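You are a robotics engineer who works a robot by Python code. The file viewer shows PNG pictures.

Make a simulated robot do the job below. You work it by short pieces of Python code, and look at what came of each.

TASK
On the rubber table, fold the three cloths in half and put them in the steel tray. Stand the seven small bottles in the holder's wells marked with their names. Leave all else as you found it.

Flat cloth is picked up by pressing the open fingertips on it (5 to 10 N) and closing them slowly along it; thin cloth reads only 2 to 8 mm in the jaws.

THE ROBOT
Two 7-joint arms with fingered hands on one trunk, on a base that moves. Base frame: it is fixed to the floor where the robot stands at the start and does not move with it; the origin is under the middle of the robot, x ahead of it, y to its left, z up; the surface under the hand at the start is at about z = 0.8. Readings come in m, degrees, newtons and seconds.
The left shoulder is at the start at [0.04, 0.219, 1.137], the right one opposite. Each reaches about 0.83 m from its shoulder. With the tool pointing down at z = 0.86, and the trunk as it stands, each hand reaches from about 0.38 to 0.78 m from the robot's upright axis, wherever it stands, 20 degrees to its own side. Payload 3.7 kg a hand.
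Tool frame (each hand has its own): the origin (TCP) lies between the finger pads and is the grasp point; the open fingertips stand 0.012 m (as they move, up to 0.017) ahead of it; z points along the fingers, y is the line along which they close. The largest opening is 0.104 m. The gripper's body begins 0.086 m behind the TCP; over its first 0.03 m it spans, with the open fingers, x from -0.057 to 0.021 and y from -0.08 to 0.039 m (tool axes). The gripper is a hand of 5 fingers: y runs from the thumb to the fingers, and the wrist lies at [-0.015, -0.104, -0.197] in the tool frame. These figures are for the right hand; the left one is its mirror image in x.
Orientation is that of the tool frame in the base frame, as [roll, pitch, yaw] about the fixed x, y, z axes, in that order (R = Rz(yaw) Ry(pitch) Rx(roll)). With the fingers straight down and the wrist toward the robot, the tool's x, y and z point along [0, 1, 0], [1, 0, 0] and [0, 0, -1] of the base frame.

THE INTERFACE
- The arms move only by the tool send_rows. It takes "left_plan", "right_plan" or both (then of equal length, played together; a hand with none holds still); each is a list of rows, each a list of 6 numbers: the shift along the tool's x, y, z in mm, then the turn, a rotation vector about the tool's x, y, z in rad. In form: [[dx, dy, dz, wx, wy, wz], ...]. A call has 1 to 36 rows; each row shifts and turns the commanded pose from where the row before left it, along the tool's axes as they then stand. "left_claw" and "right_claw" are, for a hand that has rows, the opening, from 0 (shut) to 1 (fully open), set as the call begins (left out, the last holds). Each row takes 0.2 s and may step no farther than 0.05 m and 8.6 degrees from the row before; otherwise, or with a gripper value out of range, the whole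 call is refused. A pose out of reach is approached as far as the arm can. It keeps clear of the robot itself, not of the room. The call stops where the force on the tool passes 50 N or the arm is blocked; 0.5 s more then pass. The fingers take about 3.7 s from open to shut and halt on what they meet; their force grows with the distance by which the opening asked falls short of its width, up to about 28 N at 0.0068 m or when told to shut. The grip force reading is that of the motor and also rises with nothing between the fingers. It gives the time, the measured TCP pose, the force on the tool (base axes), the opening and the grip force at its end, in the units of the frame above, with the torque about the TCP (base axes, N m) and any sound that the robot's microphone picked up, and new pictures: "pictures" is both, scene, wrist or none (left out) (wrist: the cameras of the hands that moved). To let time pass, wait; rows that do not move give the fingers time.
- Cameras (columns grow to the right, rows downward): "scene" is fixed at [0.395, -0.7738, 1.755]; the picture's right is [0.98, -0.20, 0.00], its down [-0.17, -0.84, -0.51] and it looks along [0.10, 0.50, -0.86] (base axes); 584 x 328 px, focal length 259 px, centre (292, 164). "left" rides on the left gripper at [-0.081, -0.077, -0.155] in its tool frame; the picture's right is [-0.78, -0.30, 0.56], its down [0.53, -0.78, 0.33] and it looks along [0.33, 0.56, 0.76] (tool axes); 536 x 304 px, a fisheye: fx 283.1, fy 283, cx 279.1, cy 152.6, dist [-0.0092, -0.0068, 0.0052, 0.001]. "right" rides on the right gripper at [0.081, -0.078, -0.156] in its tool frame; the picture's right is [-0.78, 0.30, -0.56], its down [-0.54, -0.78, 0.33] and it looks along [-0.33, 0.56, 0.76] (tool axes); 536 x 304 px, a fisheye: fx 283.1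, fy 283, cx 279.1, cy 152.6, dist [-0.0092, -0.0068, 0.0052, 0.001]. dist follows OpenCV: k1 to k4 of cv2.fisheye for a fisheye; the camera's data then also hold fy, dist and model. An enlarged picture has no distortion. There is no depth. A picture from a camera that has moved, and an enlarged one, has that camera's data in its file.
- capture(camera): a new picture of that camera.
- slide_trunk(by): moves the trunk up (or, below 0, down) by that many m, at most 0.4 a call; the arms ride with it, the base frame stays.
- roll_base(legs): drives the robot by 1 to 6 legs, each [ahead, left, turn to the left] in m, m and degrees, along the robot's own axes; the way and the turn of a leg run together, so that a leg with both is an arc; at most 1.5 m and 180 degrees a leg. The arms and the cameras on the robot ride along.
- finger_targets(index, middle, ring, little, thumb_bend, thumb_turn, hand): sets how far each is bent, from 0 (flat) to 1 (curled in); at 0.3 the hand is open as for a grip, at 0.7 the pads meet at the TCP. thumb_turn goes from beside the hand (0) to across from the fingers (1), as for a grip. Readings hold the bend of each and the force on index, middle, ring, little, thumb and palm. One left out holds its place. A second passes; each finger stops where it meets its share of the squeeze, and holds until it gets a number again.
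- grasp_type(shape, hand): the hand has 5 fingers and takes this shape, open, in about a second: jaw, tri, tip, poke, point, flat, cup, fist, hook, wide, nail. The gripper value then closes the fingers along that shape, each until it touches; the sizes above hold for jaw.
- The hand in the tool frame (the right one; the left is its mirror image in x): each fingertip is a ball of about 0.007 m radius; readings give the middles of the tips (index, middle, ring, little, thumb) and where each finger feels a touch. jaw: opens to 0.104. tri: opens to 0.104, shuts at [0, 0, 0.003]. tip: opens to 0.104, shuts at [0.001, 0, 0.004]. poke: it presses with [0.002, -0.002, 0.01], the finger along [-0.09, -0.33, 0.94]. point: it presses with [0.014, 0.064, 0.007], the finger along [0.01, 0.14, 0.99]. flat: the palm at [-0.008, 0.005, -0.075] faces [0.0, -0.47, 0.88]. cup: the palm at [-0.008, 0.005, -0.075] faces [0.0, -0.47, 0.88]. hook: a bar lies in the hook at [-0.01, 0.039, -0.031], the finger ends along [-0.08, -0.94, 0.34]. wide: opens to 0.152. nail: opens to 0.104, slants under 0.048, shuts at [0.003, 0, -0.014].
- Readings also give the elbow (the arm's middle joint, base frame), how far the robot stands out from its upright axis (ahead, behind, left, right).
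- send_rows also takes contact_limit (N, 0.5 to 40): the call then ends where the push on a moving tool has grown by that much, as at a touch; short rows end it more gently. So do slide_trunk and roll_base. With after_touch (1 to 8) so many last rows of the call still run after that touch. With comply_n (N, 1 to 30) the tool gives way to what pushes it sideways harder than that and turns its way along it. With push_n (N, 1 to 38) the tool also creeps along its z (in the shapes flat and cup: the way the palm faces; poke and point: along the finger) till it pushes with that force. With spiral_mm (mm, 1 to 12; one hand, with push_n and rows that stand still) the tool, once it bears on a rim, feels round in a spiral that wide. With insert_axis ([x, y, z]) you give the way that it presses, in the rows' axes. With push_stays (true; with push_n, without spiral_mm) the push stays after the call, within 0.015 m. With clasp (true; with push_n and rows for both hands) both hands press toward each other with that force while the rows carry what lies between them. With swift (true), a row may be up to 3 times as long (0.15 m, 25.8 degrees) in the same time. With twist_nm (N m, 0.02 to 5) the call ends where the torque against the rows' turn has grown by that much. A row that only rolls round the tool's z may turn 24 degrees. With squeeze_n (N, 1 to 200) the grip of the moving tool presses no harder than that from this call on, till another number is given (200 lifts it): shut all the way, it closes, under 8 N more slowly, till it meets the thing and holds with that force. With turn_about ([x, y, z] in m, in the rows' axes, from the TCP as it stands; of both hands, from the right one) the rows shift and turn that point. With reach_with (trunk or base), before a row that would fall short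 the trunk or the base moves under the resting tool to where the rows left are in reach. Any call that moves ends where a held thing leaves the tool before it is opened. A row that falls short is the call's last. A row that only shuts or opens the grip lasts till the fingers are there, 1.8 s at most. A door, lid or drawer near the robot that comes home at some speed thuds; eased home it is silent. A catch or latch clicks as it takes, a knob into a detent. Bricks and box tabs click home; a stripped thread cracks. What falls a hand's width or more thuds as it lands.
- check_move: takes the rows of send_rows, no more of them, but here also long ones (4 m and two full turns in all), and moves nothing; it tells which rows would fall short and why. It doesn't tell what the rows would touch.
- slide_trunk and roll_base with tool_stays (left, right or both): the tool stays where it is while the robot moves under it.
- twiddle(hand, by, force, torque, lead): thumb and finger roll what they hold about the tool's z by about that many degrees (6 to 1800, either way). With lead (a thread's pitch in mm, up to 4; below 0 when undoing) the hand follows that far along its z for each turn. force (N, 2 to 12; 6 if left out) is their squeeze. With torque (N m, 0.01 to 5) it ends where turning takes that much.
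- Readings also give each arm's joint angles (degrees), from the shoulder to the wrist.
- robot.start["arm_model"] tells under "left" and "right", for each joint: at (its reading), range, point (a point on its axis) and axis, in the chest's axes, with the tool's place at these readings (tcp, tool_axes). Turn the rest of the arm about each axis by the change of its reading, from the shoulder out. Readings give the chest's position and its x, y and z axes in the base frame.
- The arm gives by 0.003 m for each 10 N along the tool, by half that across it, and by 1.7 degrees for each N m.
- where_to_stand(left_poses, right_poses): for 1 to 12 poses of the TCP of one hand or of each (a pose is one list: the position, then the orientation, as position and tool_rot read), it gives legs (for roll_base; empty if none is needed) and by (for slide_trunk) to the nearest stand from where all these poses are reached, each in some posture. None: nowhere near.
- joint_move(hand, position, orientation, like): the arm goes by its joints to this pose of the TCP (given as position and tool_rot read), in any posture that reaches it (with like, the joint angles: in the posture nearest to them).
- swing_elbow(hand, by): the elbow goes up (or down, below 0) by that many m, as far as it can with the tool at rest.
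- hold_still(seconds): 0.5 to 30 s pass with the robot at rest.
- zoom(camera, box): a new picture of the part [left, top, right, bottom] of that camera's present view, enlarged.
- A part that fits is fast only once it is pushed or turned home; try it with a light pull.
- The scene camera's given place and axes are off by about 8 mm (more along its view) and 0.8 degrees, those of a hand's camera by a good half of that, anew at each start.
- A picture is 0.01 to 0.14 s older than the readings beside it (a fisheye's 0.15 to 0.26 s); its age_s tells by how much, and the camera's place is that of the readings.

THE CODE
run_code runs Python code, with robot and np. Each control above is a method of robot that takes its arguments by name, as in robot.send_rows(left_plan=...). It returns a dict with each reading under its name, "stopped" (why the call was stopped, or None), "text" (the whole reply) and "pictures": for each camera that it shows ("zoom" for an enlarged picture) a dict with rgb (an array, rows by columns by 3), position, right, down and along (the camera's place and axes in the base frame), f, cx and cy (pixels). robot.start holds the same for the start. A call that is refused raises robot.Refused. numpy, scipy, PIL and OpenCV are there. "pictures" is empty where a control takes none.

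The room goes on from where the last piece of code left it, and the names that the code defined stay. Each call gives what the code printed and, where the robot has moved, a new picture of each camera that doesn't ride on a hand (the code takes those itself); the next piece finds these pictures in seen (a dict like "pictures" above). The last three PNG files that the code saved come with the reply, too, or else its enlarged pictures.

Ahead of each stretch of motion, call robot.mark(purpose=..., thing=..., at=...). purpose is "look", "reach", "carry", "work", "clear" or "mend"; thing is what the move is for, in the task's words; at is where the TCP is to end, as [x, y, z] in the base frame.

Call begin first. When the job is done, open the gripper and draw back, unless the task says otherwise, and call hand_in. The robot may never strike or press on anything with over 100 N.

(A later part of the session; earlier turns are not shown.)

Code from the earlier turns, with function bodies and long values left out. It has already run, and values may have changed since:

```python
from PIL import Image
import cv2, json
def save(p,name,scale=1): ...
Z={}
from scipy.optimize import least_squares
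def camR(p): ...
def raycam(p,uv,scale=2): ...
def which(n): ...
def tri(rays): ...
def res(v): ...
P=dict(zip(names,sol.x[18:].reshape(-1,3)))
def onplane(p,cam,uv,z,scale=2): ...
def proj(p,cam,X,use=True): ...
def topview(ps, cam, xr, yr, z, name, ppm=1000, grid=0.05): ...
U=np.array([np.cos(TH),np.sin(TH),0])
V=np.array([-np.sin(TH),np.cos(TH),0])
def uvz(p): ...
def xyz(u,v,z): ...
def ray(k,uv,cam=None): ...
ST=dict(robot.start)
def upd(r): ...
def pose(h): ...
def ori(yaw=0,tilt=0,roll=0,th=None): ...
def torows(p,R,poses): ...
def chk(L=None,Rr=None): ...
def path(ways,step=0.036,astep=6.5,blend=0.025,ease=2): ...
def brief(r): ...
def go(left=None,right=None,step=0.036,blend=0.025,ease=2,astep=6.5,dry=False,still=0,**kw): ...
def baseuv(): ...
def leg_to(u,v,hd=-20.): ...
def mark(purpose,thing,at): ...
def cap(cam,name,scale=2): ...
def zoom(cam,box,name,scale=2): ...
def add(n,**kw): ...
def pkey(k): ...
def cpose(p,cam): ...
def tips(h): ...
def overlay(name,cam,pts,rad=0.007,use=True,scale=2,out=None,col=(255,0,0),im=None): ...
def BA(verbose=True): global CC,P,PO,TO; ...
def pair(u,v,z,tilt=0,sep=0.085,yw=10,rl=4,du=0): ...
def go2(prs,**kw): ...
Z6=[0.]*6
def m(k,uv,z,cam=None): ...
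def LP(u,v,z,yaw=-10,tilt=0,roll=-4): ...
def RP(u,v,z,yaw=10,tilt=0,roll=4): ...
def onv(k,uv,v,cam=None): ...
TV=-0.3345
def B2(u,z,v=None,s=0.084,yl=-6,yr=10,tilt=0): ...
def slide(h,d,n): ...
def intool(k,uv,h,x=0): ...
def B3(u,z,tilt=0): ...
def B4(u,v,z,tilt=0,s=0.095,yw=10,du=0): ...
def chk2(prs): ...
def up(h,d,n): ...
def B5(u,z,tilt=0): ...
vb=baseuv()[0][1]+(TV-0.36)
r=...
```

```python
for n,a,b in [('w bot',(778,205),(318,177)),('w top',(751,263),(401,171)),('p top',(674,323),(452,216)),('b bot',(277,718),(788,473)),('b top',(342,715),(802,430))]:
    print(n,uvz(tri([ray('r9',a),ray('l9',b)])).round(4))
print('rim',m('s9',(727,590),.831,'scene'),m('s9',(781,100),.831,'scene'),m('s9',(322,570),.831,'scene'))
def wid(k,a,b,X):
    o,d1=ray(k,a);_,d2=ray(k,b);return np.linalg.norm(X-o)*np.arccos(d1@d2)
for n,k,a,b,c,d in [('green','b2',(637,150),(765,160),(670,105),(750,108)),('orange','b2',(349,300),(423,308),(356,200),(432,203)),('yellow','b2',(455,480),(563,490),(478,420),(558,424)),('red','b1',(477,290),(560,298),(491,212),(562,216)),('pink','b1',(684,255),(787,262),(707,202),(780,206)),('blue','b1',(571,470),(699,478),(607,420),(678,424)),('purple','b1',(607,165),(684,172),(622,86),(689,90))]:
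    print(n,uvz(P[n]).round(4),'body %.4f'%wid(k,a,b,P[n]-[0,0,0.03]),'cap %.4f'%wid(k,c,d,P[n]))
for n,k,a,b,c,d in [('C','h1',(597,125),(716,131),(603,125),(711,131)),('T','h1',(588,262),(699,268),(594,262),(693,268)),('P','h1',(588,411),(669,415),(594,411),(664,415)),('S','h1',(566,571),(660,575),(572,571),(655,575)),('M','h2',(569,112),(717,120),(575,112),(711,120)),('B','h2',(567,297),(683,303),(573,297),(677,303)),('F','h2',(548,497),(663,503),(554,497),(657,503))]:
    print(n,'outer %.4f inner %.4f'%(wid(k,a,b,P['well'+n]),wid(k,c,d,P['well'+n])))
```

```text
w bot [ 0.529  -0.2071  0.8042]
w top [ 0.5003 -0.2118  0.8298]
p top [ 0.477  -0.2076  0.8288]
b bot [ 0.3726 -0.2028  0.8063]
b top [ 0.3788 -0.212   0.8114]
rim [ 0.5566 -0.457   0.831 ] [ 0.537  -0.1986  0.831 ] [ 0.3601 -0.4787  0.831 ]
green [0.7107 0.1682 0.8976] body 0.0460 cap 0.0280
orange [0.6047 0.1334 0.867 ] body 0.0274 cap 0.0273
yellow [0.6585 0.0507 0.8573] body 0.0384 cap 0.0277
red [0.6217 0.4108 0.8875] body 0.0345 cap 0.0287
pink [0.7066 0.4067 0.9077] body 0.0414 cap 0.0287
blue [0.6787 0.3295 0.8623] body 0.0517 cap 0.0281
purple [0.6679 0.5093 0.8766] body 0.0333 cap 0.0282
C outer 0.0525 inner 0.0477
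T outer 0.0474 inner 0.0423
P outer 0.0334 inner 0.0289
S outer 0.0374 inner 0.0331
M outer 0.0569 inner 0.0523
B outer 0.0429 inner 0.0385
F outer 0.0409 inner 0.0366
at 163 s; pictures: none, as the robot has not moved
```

```python
BOT={'green':dict(w='C',r=0.0222),'orange':dict(w='P',r=0.013),'yellow':dict(w='B',r=0.0182),'red':dict(w='F',r=0.0167),'pink':dict(w='T',r=0.0198),'blue':dict(w='M',r=0.0248),'purple':dict(w='S',r=0.0155)}
ZT=0.793
for n in BOT: BOT[n]['H']=P[n][2]-ZT
WR=dict(C=.0525,T=.0474,P=.0334,S=.0374,M=.0569,B=.0429,F=.0409)
def HO_(h): return ori(-10 if h=='left' else 10)
def reach(h,pts,ub,vb):
    (u0,v0),_=baseuv();sh=xyz(u0-ub,v0-vb,0)
    L=[(p+sh,HO_(h)) for p in pts]
    return chk(L if h=='left' else None,L if h=='right' else None).split('\n')[0][:230]
def job(n,dz=0.1): 
    w=P['well'+BOT[n]['w']].copy();w[2]=P[n][2];return [P[n]+[0,0,0.05],P[n],P[n]+[0,0,dz]],[w+[0,0,dz],w]
for ub,vb in[(0.07,-0.05)]:
    for h,n in(('right','yellow'),('left','orange'),('left','green')): print(ub,vb,h,n,reach(h,sum(job(n),[]),ub,vb))
for h,n,v1,v2 in(('left','pink',0.33,-0.24),('right','blue',0.33,-0.24),('left','purple',0.42,-0.3),('right','red',0.42,-0.3)):
    a,b=job(n,0.13);print(h,n,reach(h,a,0.07,v1),'|',reach(h,b,0.07,v2))
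from scipy.ndimage import map_coordinates, gaussian_filter
def edgefit(p,cam,model,x0,sig0,rng=(14,7,4),show=None):
    """model(x)->(N,3) points and (N,3) tangents; edge search along image normals"""
    im=np.stack([gaussian_filter(np.asarray(p['rgb'],float)[...,c],0.9) for c in range(3)],-1);x=np.array(x0,float);H,W=im.shape[:2]
    for R_ in rng:
        X,T=model(x);uv=proj(p,cam,X);t=proj(p,cam,X+1e-4*T)-uv;t/=np.linalg.norm(t,axis=1)[:,None]+1e-12;nr=np.c_[-t[:,1],t[:,0]]
        s=np.arange(-R_,R_+.01,0.5);Q=uv[:,None]+s[None,:,None]*nr[:,None]
        prof=np.stack([np.mean([map_coordinates(im[...,c],[Q[...,1]+k*t[:,None,1]-.5,Q[...,0]+k*t[:,None,0]-.5],order=1,mode='nearest') for k in(-2,0,2)],0) for c in range(3)],-1)
        g=np.linalg.norm(np.gradient(prof,axis=1),axis=2)*2;gw=g*np.exp(-0.5*(s/(1.3*R_))**2);j=gw.argmax(1)
        st=g[np.arange(len(j)),j];ok=(st>3)&(j>0)&(j<len(s)-1)&(uv[:,0]>2)&(uv[:,0]<W-2)&(uv[:,1]>2)&(uv[:,1]<H-2)
        E=uv+s[j][:,None]*nr
        f=lambda y:np.r_[(((proj(p,cam,model(y)[0])-E)*nr).sum(1))[ok],(y-x0)/sig0]
        x=least_squares(f,x,loss='cauchy',f_scale=1.0,x_scale=np.array(sig0)).x
    e=f(x)[:ok.sum()];inl=np.abs(e)<1.5
    if show is not None:
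        for q in proj(p,cam,model(x)[0]): cv2.circle(show,(int(q[0]*16),int(q[1]*16)),14,(255,0,255),-1,cv2.LINE_AA,3)
    return x,'%d/%d'%(inl.sum(),len(uv))
def ring(c,r,a,e1=np.array([1.,0,0]),e2=np.array([0,1.,0])):
    return c+r*(np.cos(a)[:,None]*e1+np.sin(a)[:,None]*e2),-np.sin(a)[:,None]*e1+np.cos(a)[:,None]*e2
def zoomat(cam,X,half,name):
    p=robot.capture(camera=cam)['pictures'][cam];o,R=cpose(p,cam);X=np.atleast_2d(X)
    pts=np.concatenate([X+half*R[:,k]*s for k in(0,1) for s in(-1,1)]);uv=proj(p,cam,pts);H,W=p['rgb'].shape[:2]
    b=[max(0,uv[:,0].min()),max(0,uv[:,1].min()),min(W,uv[:,0].max()),min(H,uv[:,1].max())]
    return zoom(cam,[int(round(a)) for a in b],name)
def pic(name): return np.array(Image.fromarray(np.asarray(Z[name]['rgb']).astype(np.uint8)).resize((Z[name]['rgb'].shape[1]*2,Z[name]['rgb'].shape[0]*2),Image.LANCZOS))
def fitwell(name,cam,w,c0,show=None,rng=(14,7,4)):
    a=np.linspace(0,2*np.pi,48,endpoint=False)
    x,q=edgefit(Z[name],cam,lambda x:ring(np.array([x[0],x[1],c0[2]]),x[2],a),[c0[0],c0[1],WR[w]/2-0.001],[0.01,0.01,0.001],rng,show)
    return np.array([x[0],x[1],c0[2]]),x[2],q
def botmodel(n,o,ztop,parts='csb'):
    H=BOT[n]['H']
    def model(x):
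        top=np.array([x[0],x[1],ztop]);bot=np.array([x[0]+x[2],x[1]+x[3],ztop-H]);ax=(top-bot)/np.linalg.norm(top-bot);r=x[4];Xs=[];Ts=[]
        e1=o-top;e1=e1-ax*(e1@ax);dist=np.linalg.norm(e1);e1/=dist;e2=np.cross(ax,e1)
        if 'c' in parts:
            X,T=ring(top-0.0012*ax,x[5],np.radians(np.linspace(95,265,22)),e1,e2);Xs.append(X);Ts.append(T)
            for s in(-1,1):
                a=np.arccos(x[5]/dist)*s;hh=np.linspace(0.003,0.012,4);Xs.append(top-hh[:,None]*ax+x[5]*(np.cos(a)*e1+np.sin(a)*e2));Ts.append(np.tile(ax,(4,1)))
        if 's' in parts:
            for s in(-1,1):
                a=np.arccos(r/dist)*s;hh=np.linspace(0.005,H-0.03,14);Xs.append(bot+hh[:,None]*ax+r*(np.cos(a)*e1+np.sin(a)*e2));Ts.append(np.tile(ax,(14,1)))
        if 'b' in parts:
            X,T=ring(bot+0.0012*ax,r-0.0003,np.radians(np.linspace(-70,70,22)),e1,e2);Xs.append(X);Ts.append(T)
        return np.concatenate(Xs),np.concatenate(Ts)
    return model
def fitbot(name,cam,n,top,tilt=1e-5,show=None,rng=(16,8,4),parts='csb',sr=0.0008):
    o,_=cpose(Z[name],cam)
    x,q=edgefit(Z[name],cam,botmodel(n,o,top[2],parts),np.array([top[0],top[1],0,0,BOT[n]['r'],0.0137]),np.array([.01,.01,tilt,tilt,sr,.0004]),rng,show)
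    return np.array([x[0],x[1],top[2]]),np.array([x[0]+x[2],x[1]+x[3],top[2]-BOT[n]['H']]),x[4],x[5],q
for k,ns in(('b1',['red','pink','blue','purple']),('b2',['green','orange','yellow'])):
    sh=pic(k)
    for n in ns:
        t,b,r_,rc,q=fitbot(k,'scene',n,P[n],show=sh,rng=(5,3,3),sr=0.003);print(n,uvz(t).round(4),round(r_,4),round(rc,4),q)
    Image.fromarray(sh).save(k+'f.png')
```

```text
0.07 -0.05 right yellow every row is in reach
0.07 -0.05 left orange left hand would fall short: row 4, 5 (row 4: the arm would meet the other arm; short by 0.1 m and 0.0 degrees; the last pose is in reach with the trunk moved by -0.2 m; with reach_with the robot looks for a place from which the ro
0.07 -0.05 left green left hand would fall short: row 5 (row 5: the arm would meet the other arm; short by 0.023 m and 0.0 degrees; the last pose is in reach with the trunk moved by -0.05 m; with reach_with the robot looks for a place from which the ro
left pink every row is in reach | every row is in reach
right blue every row is in reach | every row is in reach
left purple every row is in reach | every row is in reach
right red every row is in reach | every row is in reach
red [0.6223 0.4124 0.8875] 0.0173 0.0137 78/80
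pink [0.7074 0.4082 0.9077] 0.0205 0.0139 66/80
blue [0.6792 0.3307 0.8623] 0.0255 0.0134 78/80
purple [0.6684 0.511  0.8766] 0.0159 0.0138 78/80
green [0.7112 0.1699 0.8976] 0.023 0.0132 73/80
orange [0.6045 0.1341 0.867 ] 0.0138 0.0133 80/80
yellow [0.6587 0.0516 0.8573] 0.0184 0.0135 78/80
at 163 s; pictures: scene, b1f.png, b2f.png
```

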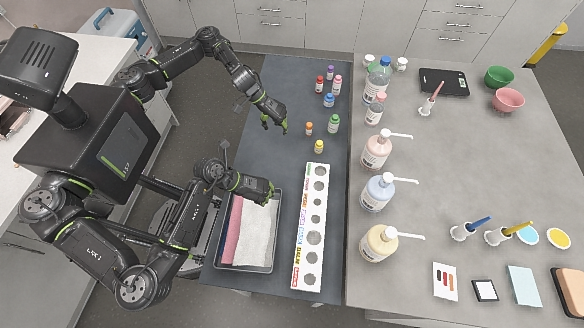

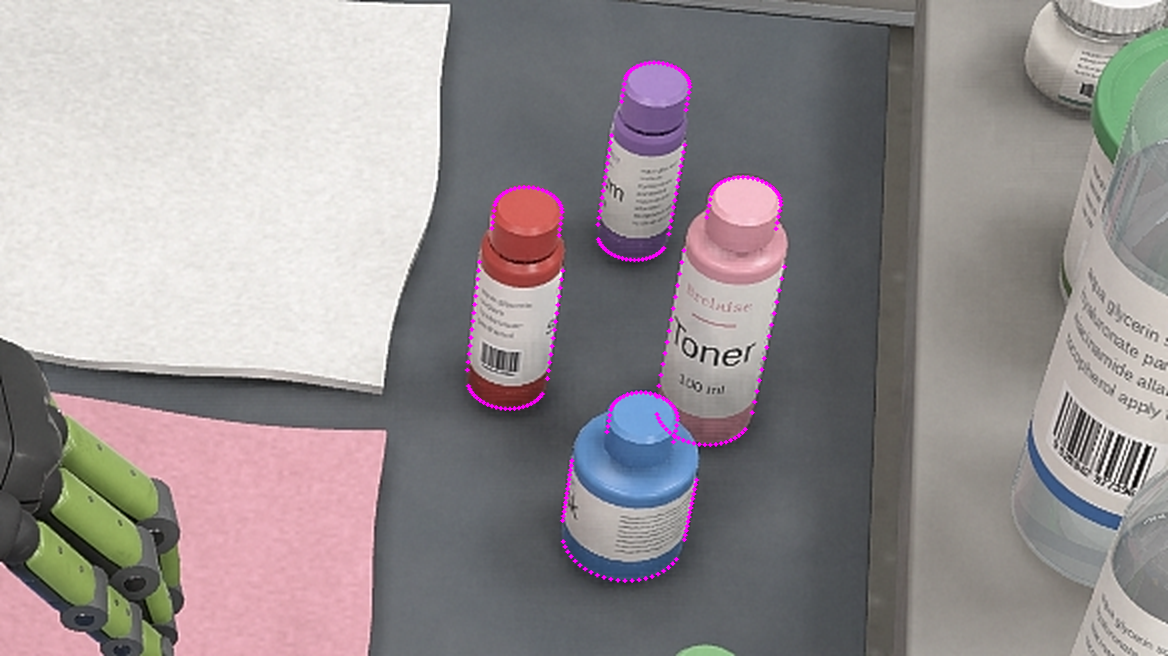

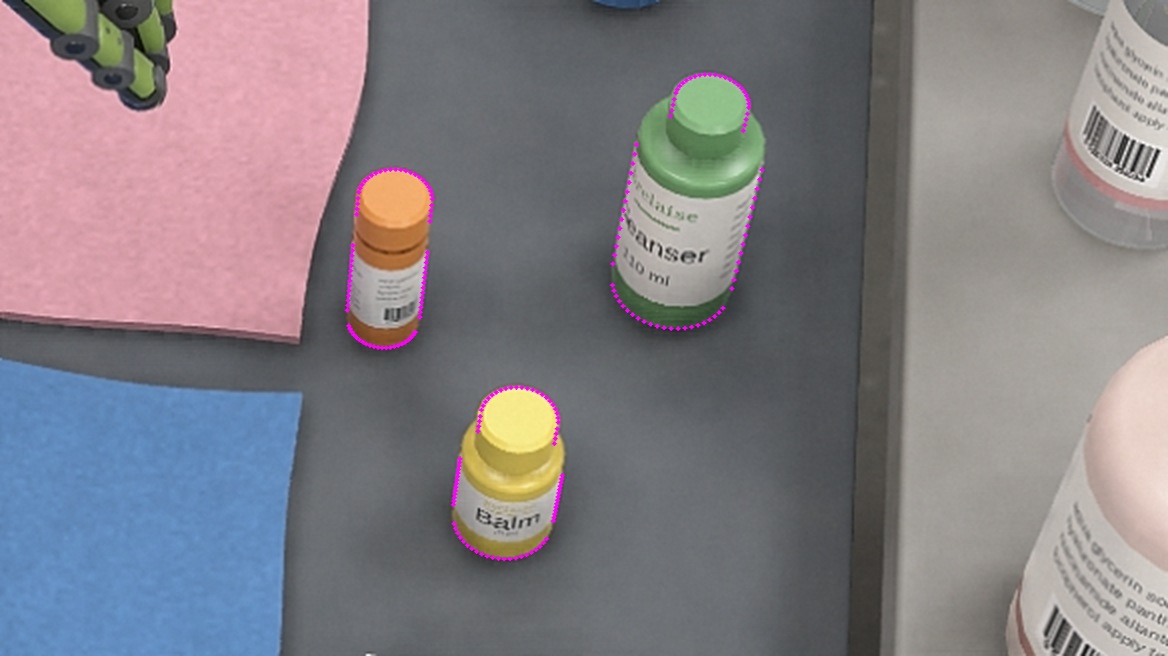

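```python
print(TO, CC if 'CC' in globals() else None)
print(BOT); print(ZT); print(WR)
print({k:np.round(uvz(v),4) for k,v in P.items()})
cap('scene','s_b0')
```

```text
{'left': array([-0.0019563 ,  0.00165139, -0.00049783, -0.00023955,  0.0024619 ,
       -0.00388317]), 'right': array([ 0.00345884, -0.00065468,  0.00113399, -0.00225647,  0.00029271,
       -0.00151698])} {'scene': array([-0.00118281,  0.00526185,  0.00014709, -0.00542913,  0.00050965,
       -0.01354689]), 'left': array([ 0.00093549,  0.00170025, -0.0053451 , -0.00098673,  0.00469389,
        0.00383423]), 'right': array([ 6.12137545e-04, -1.90268012e-03,  1.33798475e-03, -1.02282623e-04,
        4.11928680e-03,  2.01840714e-05])}
{'green': {'w': 'C', 'r': 0.0222, 'H': np.float64(0.10460620267296716)}, 'orange': {'w': 'P', 'r': 0.013, 'H': np.float64(0.07404121332175972)}, 'yellow': {'w': 'B', 'r': 0.0182, 'H': np.float64(0.06428268798875991)}, 'red': {'w': 'F', 'r': 0.0167, 'H': np.float64(0.09447671648817157)}, 'pink': {'w': 'T', 'r': 0.0198, 'H': np.float64(0.1147185721495726)}, 'blue': {'w': 'M', 'r': 0.0248, 'H': np.float64(0.06931081254818383)}, 'purple': {'w': 'S', 'r': 0.0155, 'H': np.float64(0.08360426902224105)}}
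0.793
{'C': 0.0525, 'T': 0.0474, 'P': 0.0334, 'S': 0.0374, 'M': 0.0569, 'B': 0.0429, 'F': 0.0409}
{'green': array([0.7107, 0.1682, 0.8976]), 'orange': array([0.6047, 0.1334, 0.867 ]), 'yellow': array([0.6585, 0.0507, 0.8573]), 'red': array([0.6217, 0.4108, 0.8875]), 'pink': array([0.7066, 0.4067, 0.9077]), 'blue': array([0.6787, 0.3295, 0.8623]), 'purple': array([0.6679, 0.5093, 0.8766]), 'pFR': array([0.5748, 0.1185, 0.797 ]), 'bFL': array([0.5793, 0.0926, 0.7971]), 'pFL': array([0.5751, 0.3711, 0.797 ]), 'wFR': array([0.5705, 0.3971, 0.797 ]), 'hFL': array([ 0.7131, -0.0311,  0.8245]), 'hNL': array([ 0.618 , -0.033 ,  0.8244]), 'wellC': array([ 0.6769, -0.0661,  0.8243]), 'wNL': array([0.3166, 0.6507, 0.797 ]), 'pNR': array([0.3207, 0.1206, 0.797 ]), 'bNL': array([0.3245, 0.0945, 0.797 ]), 'bFR': array([ 0.5793, -0.1596,  0.797 ]), 'wFL': array([0.5708, 0.6496, 0.797 ]), 'hFR': array([ 0.7204, -0.5124,  0.8245]), 'hNR': array([ 0.6253, -0.514 ,  0.8246]), 'wNR': array([0.3152, 0.3999, 0.797 ]), 'pNL': array([0.3205, 0.3729, 0.797 ]), 'bNR': array([ 0.3245, -0.1568,  0.797 ]), 'wellT': array([ 0.678 , -0.1349,  0.8245]), 'wellP': array([ 0.679 , -0.2037,  0.8246]), 'wellS': array([ 0.68  , -0.2727,  0.8246]), 'wellM': array([ 0.681 , -0.3413,  0.8242]), 'wellB': array([ 0.6822, -0.41  ,  0.8245]), 'wellF': array([ 0.6831, -0.479 ,  0.8245])}
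at 163 s; pictures: s_b0.png
```

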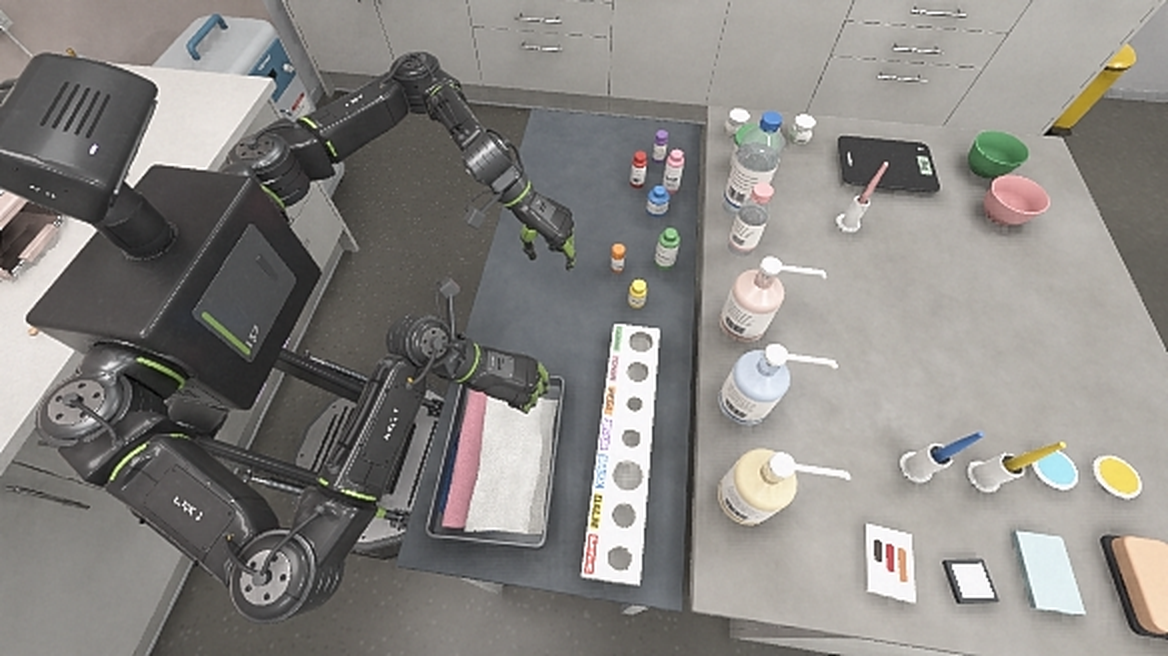

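```python
zoom('scene',[280,155,345,230],'zh1');zoom('scene',[275,220,340,298],'zh2');zoom('scene',[295,58,355,160],'zb1')
print(ST.keys())
print(ST['text'] if 'text' in ST else '')
```

```text
dict_keys(['stopped', 'text', 'clock', 'left_position', 'left_tool_rot', 'left_contact_force', 'left_wrist_torque', 'left_width', 'left_grip_force', 'left_shape', 'left_bend', 'left_finger forces', 'left_fingertips', 'left_joint angles', 'left_elbow', 'right_position', 'right_tool_rot', 'right_contact_force', 'right_wrist_torque', 'right_width', 'right_grip_force', 'right_shape', 'right_bend', 'right_finger forces', 'right_fingertips', 'right_joint angles', 'right_elbow', 'trunk travel left (down, up)', 'robot x, y, heading', 'stands out', 'chest position', 'chest axes', 'pictures', 'arm_model', "left joints allow a turn about the tool's z of", "right joints allow a turn about the tool's z of", 'left_mean force', 'right_mean force', 'stopped in row 1 (left hand)', 'left_touch', 'right_touch', 'stopped in row 3 (left hand)'])
clock: 162.8
left_position: [0.4529, -0.1647, 0.9749]
left_tool_rot: [179.7, 0.1, 60.1]
left_contact_force: [0.5, -0.3, -0.2]
left_wrist_torque: [0.02, 0.05, 0.0]
left_width: 0.057
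left_grip_force: 0.1
left_shape: tip
left_bend: [0.47, 0.93, 0.95, 0.96, 0.49, 1.0]
left_finger forces: [0.0, 0.1, 0.1, 0.0, 0.1, 0.1]
left_fingertips: [[0.0003, 0.0358, 0.0037], [0.0085, -0.0045, -0.0469], [0.0254, -0.0072, -0.0544], [0.0362, -0.0083, -0.0603], [0.0002, -0.0375, 0.0027]]
left_joint angles: [90.0, 60.8, -83.1, 113.0, 66.5, -69.1, 46.2]
left_elbow: [0.2599, 0.173, 1.1401]
right_position: [0.3557, -0.4161, 0.9737]
right_tool_rot: [179.8, 0.1, 80.3]
right_contact_force: [0.2, 0.0, -0.1]
right_wrist_torque: [0.0, 0.02, -0.01]
right_width: 0.0564
right_grip_force: 0.1
right_shape: tip
right_bend: [0.48, 0.93, 0.95, 0.96, 0.49, 1.0]
right_finger forces: [0.0, 0.0, 0.0, 0.0, 0.1, 0.0]
right_fingertips: [[0.0006, 0.0348, 0.0038], [-0.0095, -0.0037, -0.0475], [-0.0248, -0.0073, -0.0543], [-0.0376, -0.008, -0.0611], [-0.0003, -0.0361, 0.0026]]
right_joint angles: [84.2, 27.1, -76.6, 107.3, 53.7, -87.0, 66.1]
right_elbow: [0.082, -0.649, 1.113]
left joints allow a turn about the tool's z of: [190.0, -160.0]
right joints allow a turn about the tool's z of: [140.0, -160.0]
trunk travel left (down, up): [-0.374, 0.097]
robot x, y, heading: [-0.1056, -0.2105, -20.2]
stands out: [0.56, 0.36, 0.56, 0.41]
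chest position: [-0.1044, -0.2097, 1.137]
chest axes: [[0.938, -0.3466, -0.0023], [0.3466, 0.938, -0.0009], [0.0024, 0.0001, 1.0]]
at 163 s; pictures: zh1.png, zh2.png, zb1.png
```

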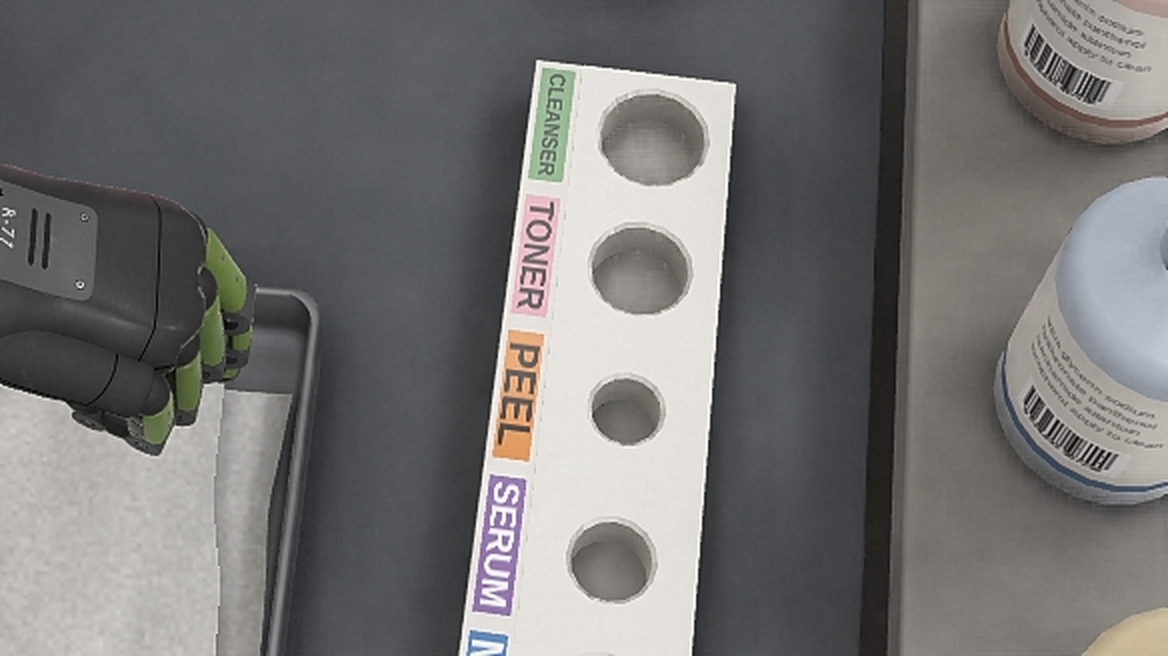

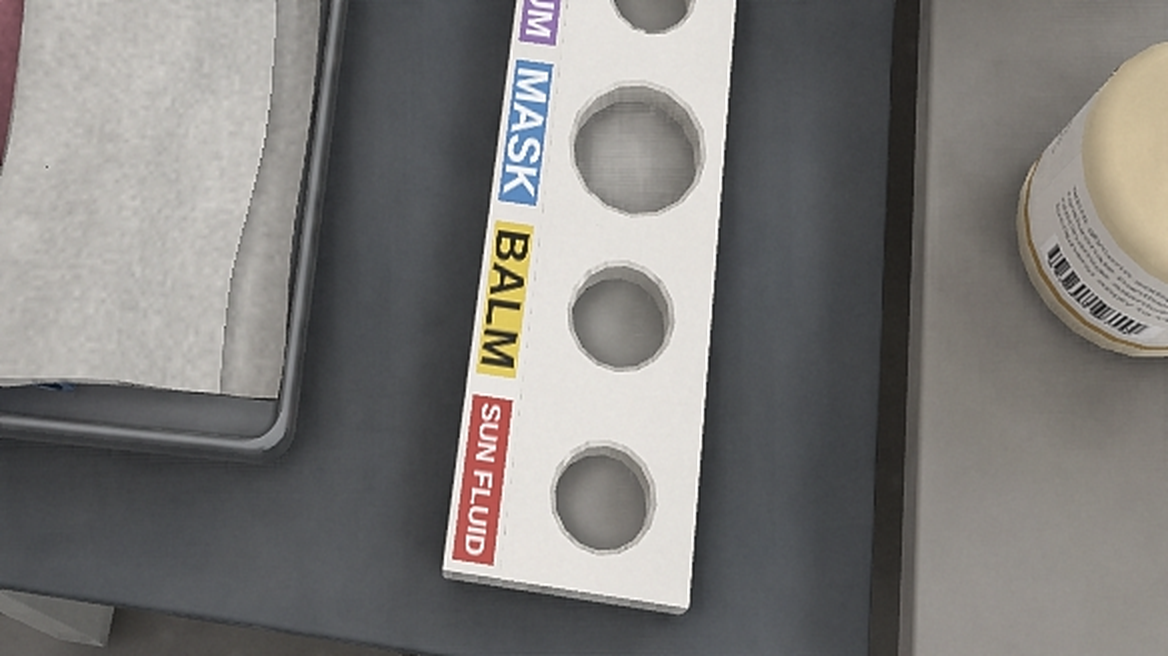

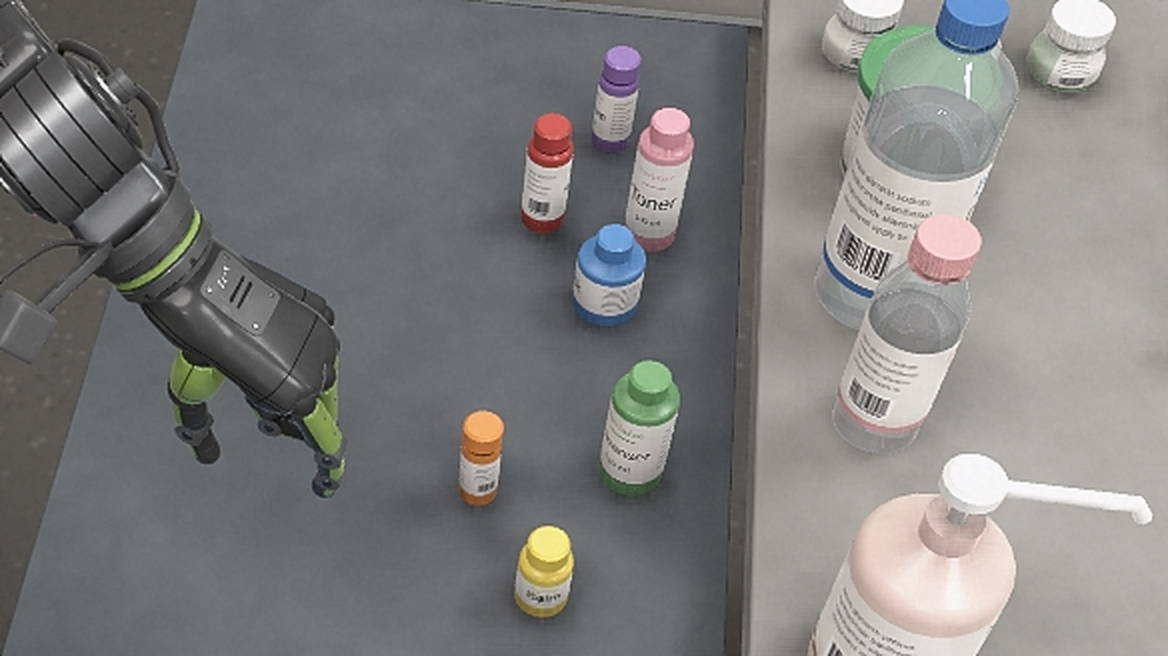

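```python
for n,r_ in dict(yellow=.0184,orange=.0138,green=.023,blue=.0255,pink=.0205,red=.0173,purple=.0159).items(): BOT[n]['r']=r_
mark('reach','Balm bottle (yellow)',P['yellow']+[0,0,0.05])
upd(robot.grasp_type(shape='tri',hand='right'));upd(robot.grasp_type(shape='tri',hand='left'))
print(ST['left_fingertips'],ST['right_fingertips'],ST['left_bend'],ST['left_width'])
r=upd(robot.roll_base(legs=[leg_to(0.07,-0.05)]));print(brief(r));print(baseuv())
cap('left','l_b1');cap('right','r_b1')
```

```text
[[-0.0079, 0.0577, 0.0035], [0.0088, 0.0533, 0.0039], [0.0254, -0.0072, -0.0544], [0.0362, -0.0083, -0.0603], [0.0007, -0.0583, 0.0018]] [[0.0087, 0.0565, 0.0035], [-0.0089, 0.0593, 0.0043], [-0.0248, -0.0073, -0.0543], [-0.0376, -0.008, -0.0611], [0.0001, -0.0598, 0.0013]] [0.3, 0.35, 0.95, 0.96, 0.33, 0.98] 0.0953
t=167.4 stopped=None
 left uvz=[0.5789 0.1828 0.9744] rot=[179.7, 0.1, 60.1] F(uvz)=[ 0.2 -0.2 -0.2] w=0.1021 g=0.0 ff=[0.1, 0.0, 0.1, 0.1, 0.0, 0.0]
 right uvz=[ 0.5738 -0.0863  0.9741] rot=[179.9, 0.2, 80.3] F(uvz)=[ 0.2 -0.2  0.8] w=0.0980 g=0.0 ff=[0.0, 0.0, 0.0, 0.0, 0.0, 0.1]
(array([ 0.06730408, -0.05042143]), -20.3)
at 167 s; pictures: scene, l_b1.png, r_b1.png
```

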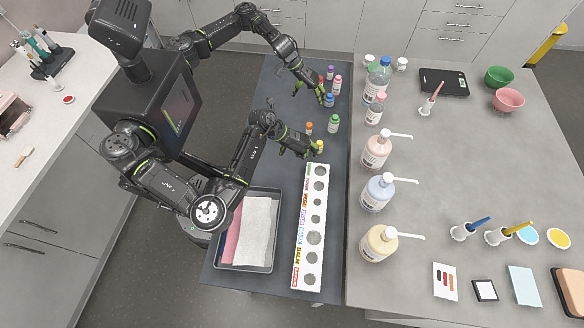

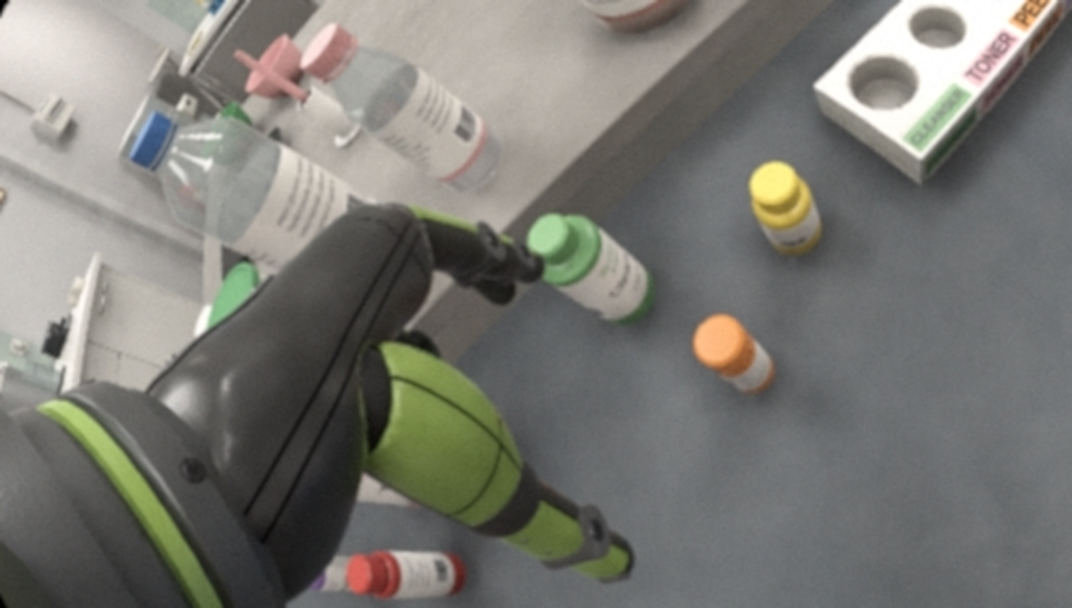

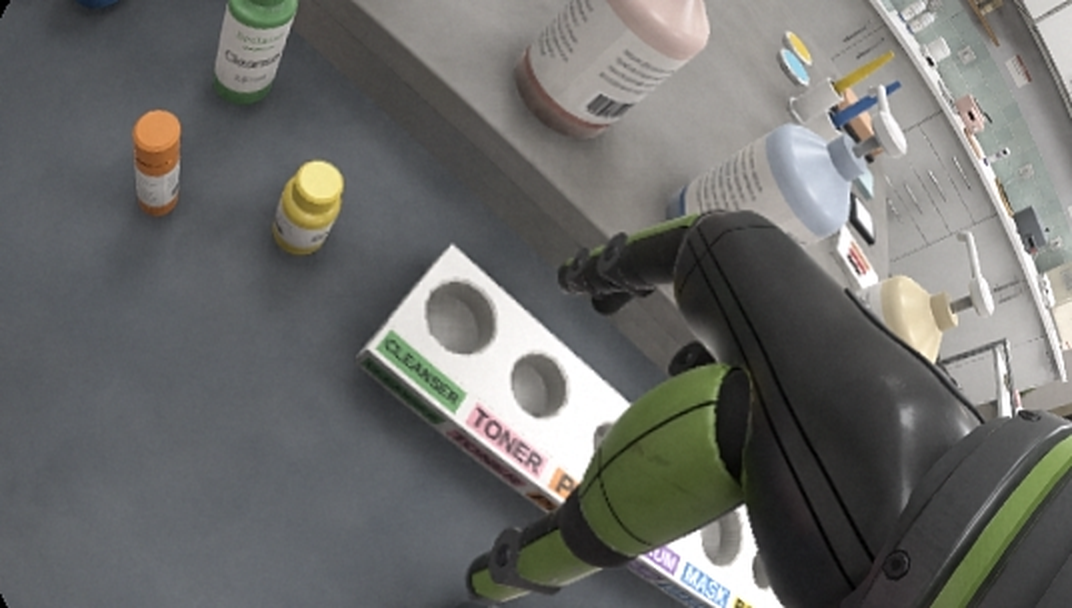

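```python
def mb(cam,n,top=None,name=None,half=0.03,rng=(30,14,6,4),**kw):
    top=P[n] if top is None else top;name=name or cam[0]+'_'+n
    zoomat(cam,np.array([top,top-[0,0,BOT[n]['H']]]),half+BOT[n]['r']-0.018,name)
    sh=np.array(Image.open(name+'.png').convert('RGB'))
    t,b,r,rc,q=fitbot(name,cam,n,top,show=sh,rng=rng,**kw);Image.fromarray(sh).save(name+'.png')
    print(cam,n,'top',uvz(t).round(4),'bot',uvz(b).round(4),'r %.4f rc %.4f'%(r,rc),q,' d',(uvz(t-P[n])*1000).round(1));return t,b
def mw(cam,w,c=None,name=None,half=0.04,rng=(30,14,6,4)):
    c=P['well'+w] if c is None else c;name=name or cam[0]+'_w'+w
    zoomat(cam,c,half,name);sh=np.array(Image.open(name+'.png').convert('RGB'))
    t,r,q=fitwell(name,cam,w,c,show=sh,rng=rng);Image.fromarray(sh).save(name+'.png')
    print(cam,w,uvz(t).round(4),'D %.4f'%(2*r),q,' d',(uvz(t-P['well'+w])*1000).round(1));return t
def sheet(names,out,cols=3,w=520):
    ims=[Image.open(n+'.png').convert('RGB') for n in names];ims=[i.resize((w,int(i.height*w/i.width))) for i in ims];h=max(i.height for i in ims)
    S=Image.new('RGB',(w*cols,h*((len(ims)+cols-1)//cols)))
    for k,i in enumerate(ims):S.paste(i,(w*(k%cols),h*(k//cols)))
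    S.save(out+'.png')
M_={}
for cam,n in(('right','yellow'),('right','orange'),('left','yellow'),('left','orange'),('left','green')): M_[cam,n]=mb(cam,n)
for cam,w in(('right','C'),('right','T'),('left','C')): M_[cam,w]=mw(cam,w)
sheet(['r_yellow','r_orange','r_wC','r_wT'],'sh1',2,700);sheet(['l_yellow','l_orange','l_green','l_wC'],'sh2',2,700)
```

```text
right yellow top [0.6534 0.0528 0.8573] bot [0.6534 0.0528 0.793 ] r 0.0185 rc 0.0138 70/80  d [-5.1  2.   0. ]
right orange top [0.5986 0.1357 0.867 ] bot [0.5986 0.1357 0.793 ] r 0.0099 rc 0.0137 43/80  d [-6.1  2.3  0. ]
left yellow top [0.6623 0.0507 0.8573] bot [0.6623 0.0507 0.793 ] r 0.0185 rc 0.0136 65/80  d [ 3.8 -0.   0. ]
left orange top [0.6077 0.1337 0.867 ] bot [0.6077 0.1337 0.793 ] r 0.0139 rc 0.0131 60/80  d [3.  0.2 0. ]
left green top [0.7155 0.169  0.8976] bot [0.7155 0.169  0.793 ] r 0.0232 rc 0.0136 71/80  d [4.8 0.7 0. ]
right C [ 0.6702 -0.0646  0.8243] D 0.0486 48/48  d [-6.6  1.5  0. ]
right T [ 0.6711 -0.1329  0.8245] D 0.0434 48/48  d [-6.9  2.   0. ]
left C [ 0.6792 -0.0656  0.8243] D 0.0487 48/48  d [2.3 0.5 0. ]
at 167 s; pictures: l_wC.png, sh1.png, sh2.png
```

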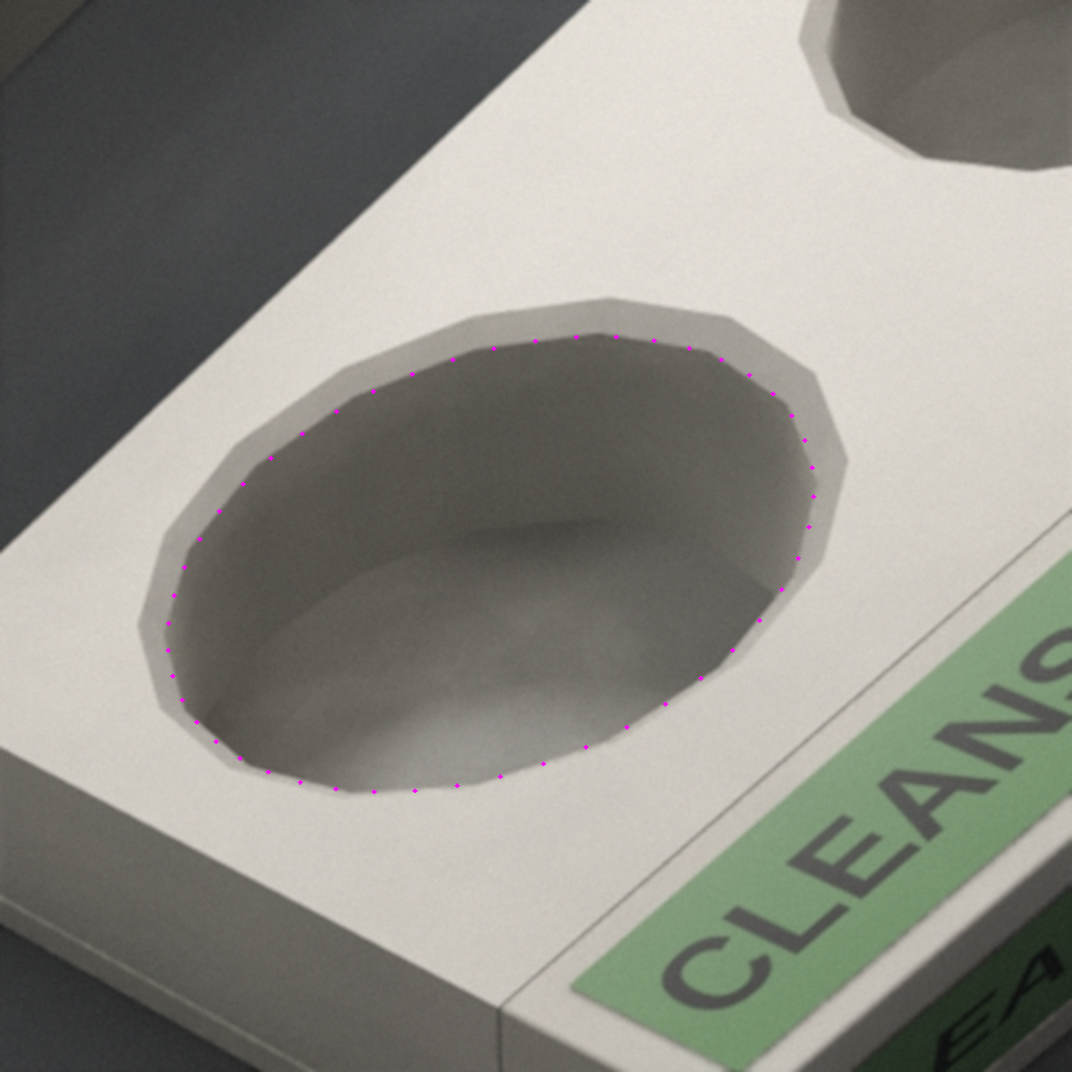

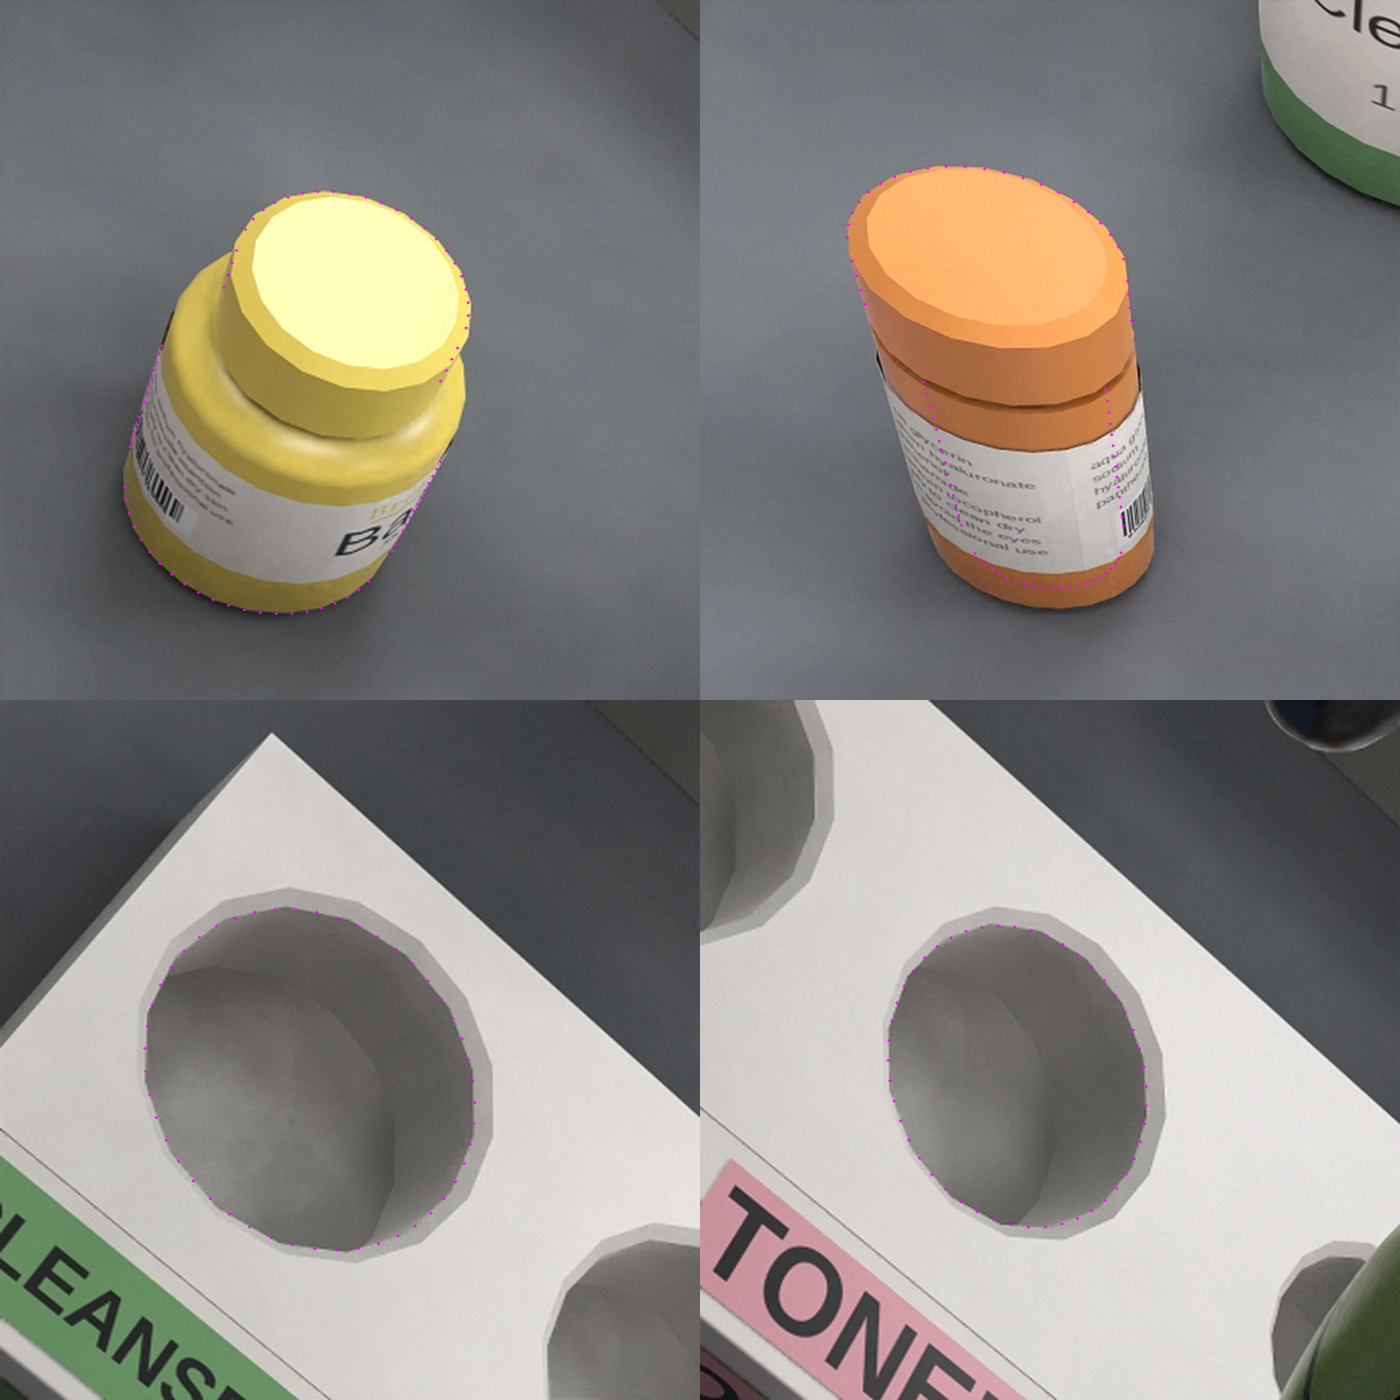

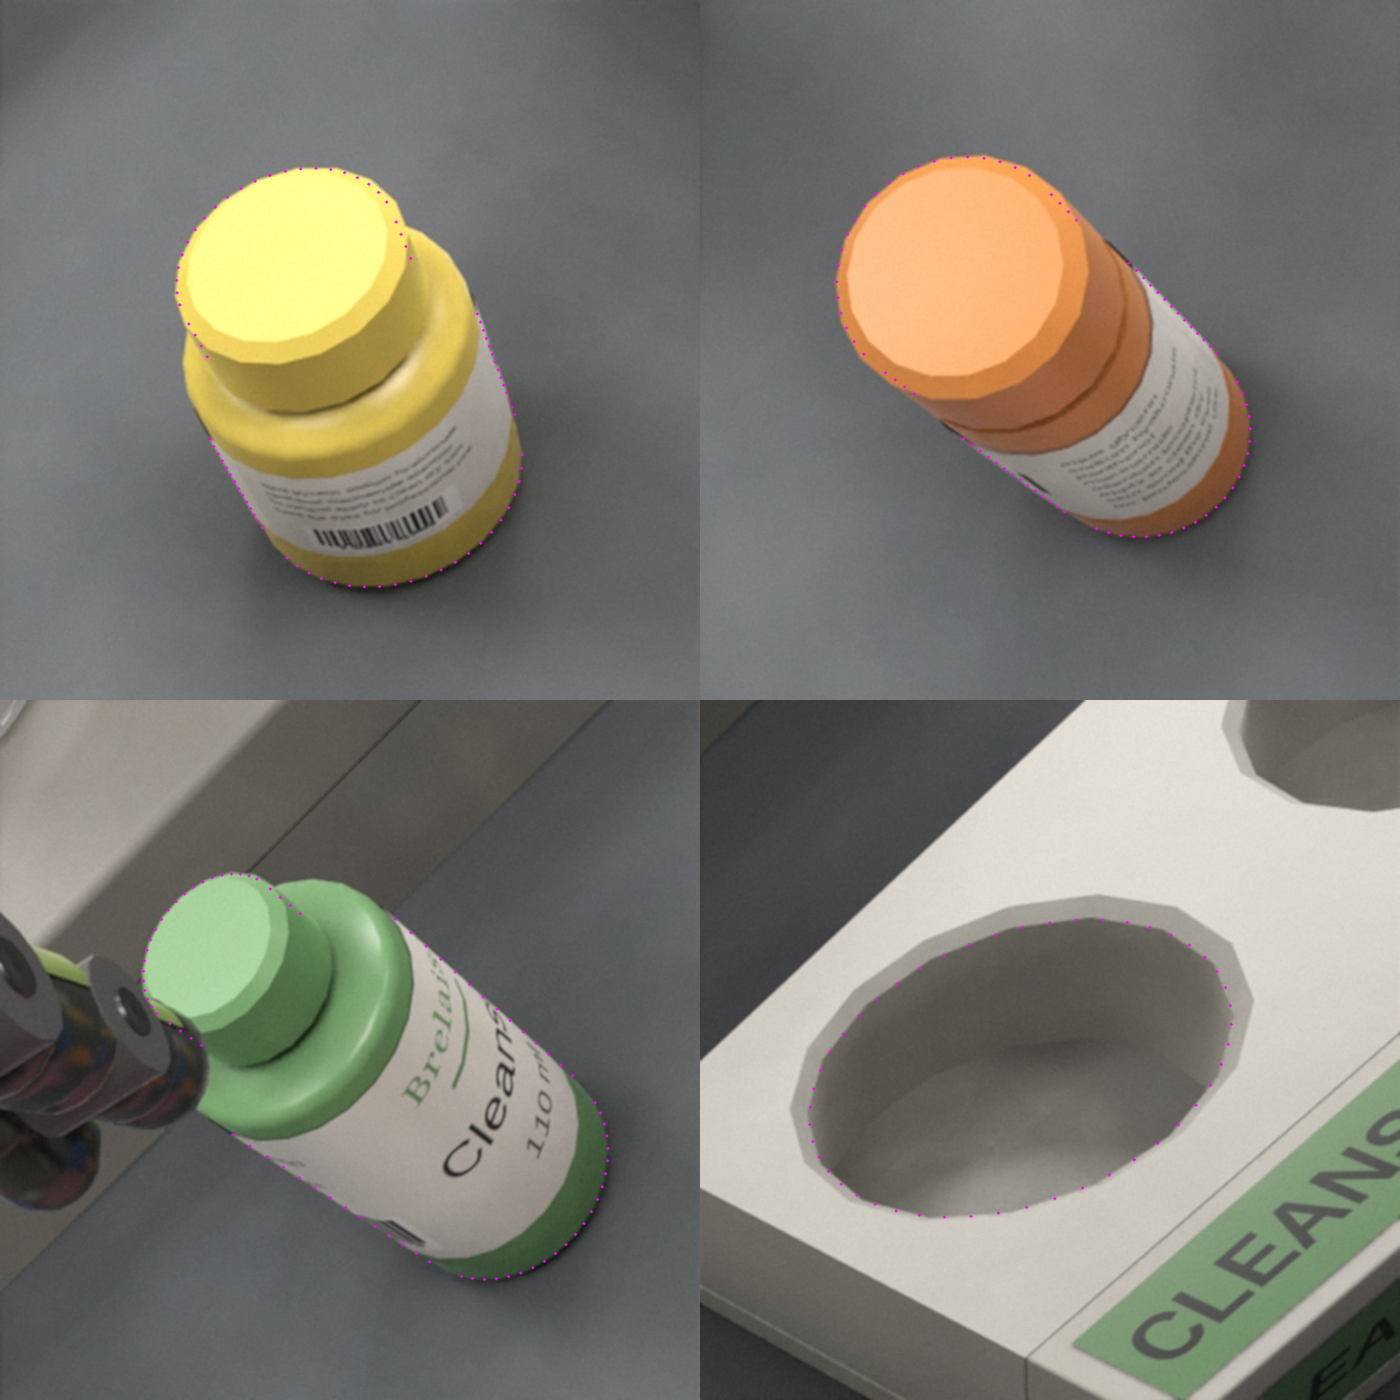

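```python
RR=HO_('right');RL=HO_('left')
t=M_['right','yellow'][0]
mark('reach','Balm bottle (yellow)',t+[0,0,-0.004])
Rw=[(t+[0,0,0.075]-0.02*V-0.012*U,RR),(t+[0,0,0.028],RR)]
Lw=[(xyz(0.585,0.255,0.975),RL),(xyz(0.585,0.27,0.975),RL)]
print(go(left=Lw,right=Rw,dry=True))
r=go(left=Lw,right=Rw,left_claw=0.55,right_claw=0.55)
print(ST['right_fingertips'])
t2,b2=mb('right','yellow',t,name='r_y2');cap('right','r_b2')
```

```text
(8, 'every row is in reach\nleft fingertips at the last pose, as now bent (base frame): [[0.689, 0.016, 0.972], [0.697, 0.031, 0.971], [0.649, 0.079, 1.03], [0.653, 0.089, 1.036], [0.591, 0.083, 0.973]]\nright fingertips at the last pose, as now bent (base frame): [[0.69, -0.175, 0.883], [0.689, -0.193, 0.882], [0.621, -0.197, 0.94], [0.618, -0.208, 0.946], [0.573, -0.163, 0.884]]')
t=169.6 stopped=None
 left uvz=[0.5848 0.2703 0.9751] rot=[179.8, 0.1, 60.1] F(uvz)=[ 0.3 -0.1  0.1] w=0.0564 g=0.0 ff=[0.0, 0.1, 0.1, 0.0, 0.1, 0.0]
 right uvz=[0.6537 0.0524 0.8852] rot=[179.9, 0.1, 80.3] F(uvz)=[-0.   0.1  0.6] w=0.0572 g=0.0 ff=[0.1, 0.1, 0.0, 0.0, 0.0, 0.0]
[[0.0095, 0.0363, 0.0049], [-0.0091, 0.0361, 0.0033], [-0.0248, -0.0073, -0.0543], [-0.0355, -0.0082, -0.0609], [-0.0006, -0.0365, 0.0028]]
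right yellow top [0.6527 0.0517 0.8573] bot [0.6527 0.0517 0.793 ] r 0.0186 rc 0.0137 66/80  d [-5.8  1.   0. ]
at 170 s; pictures: scene, r_y2.png, r_b2.png
```

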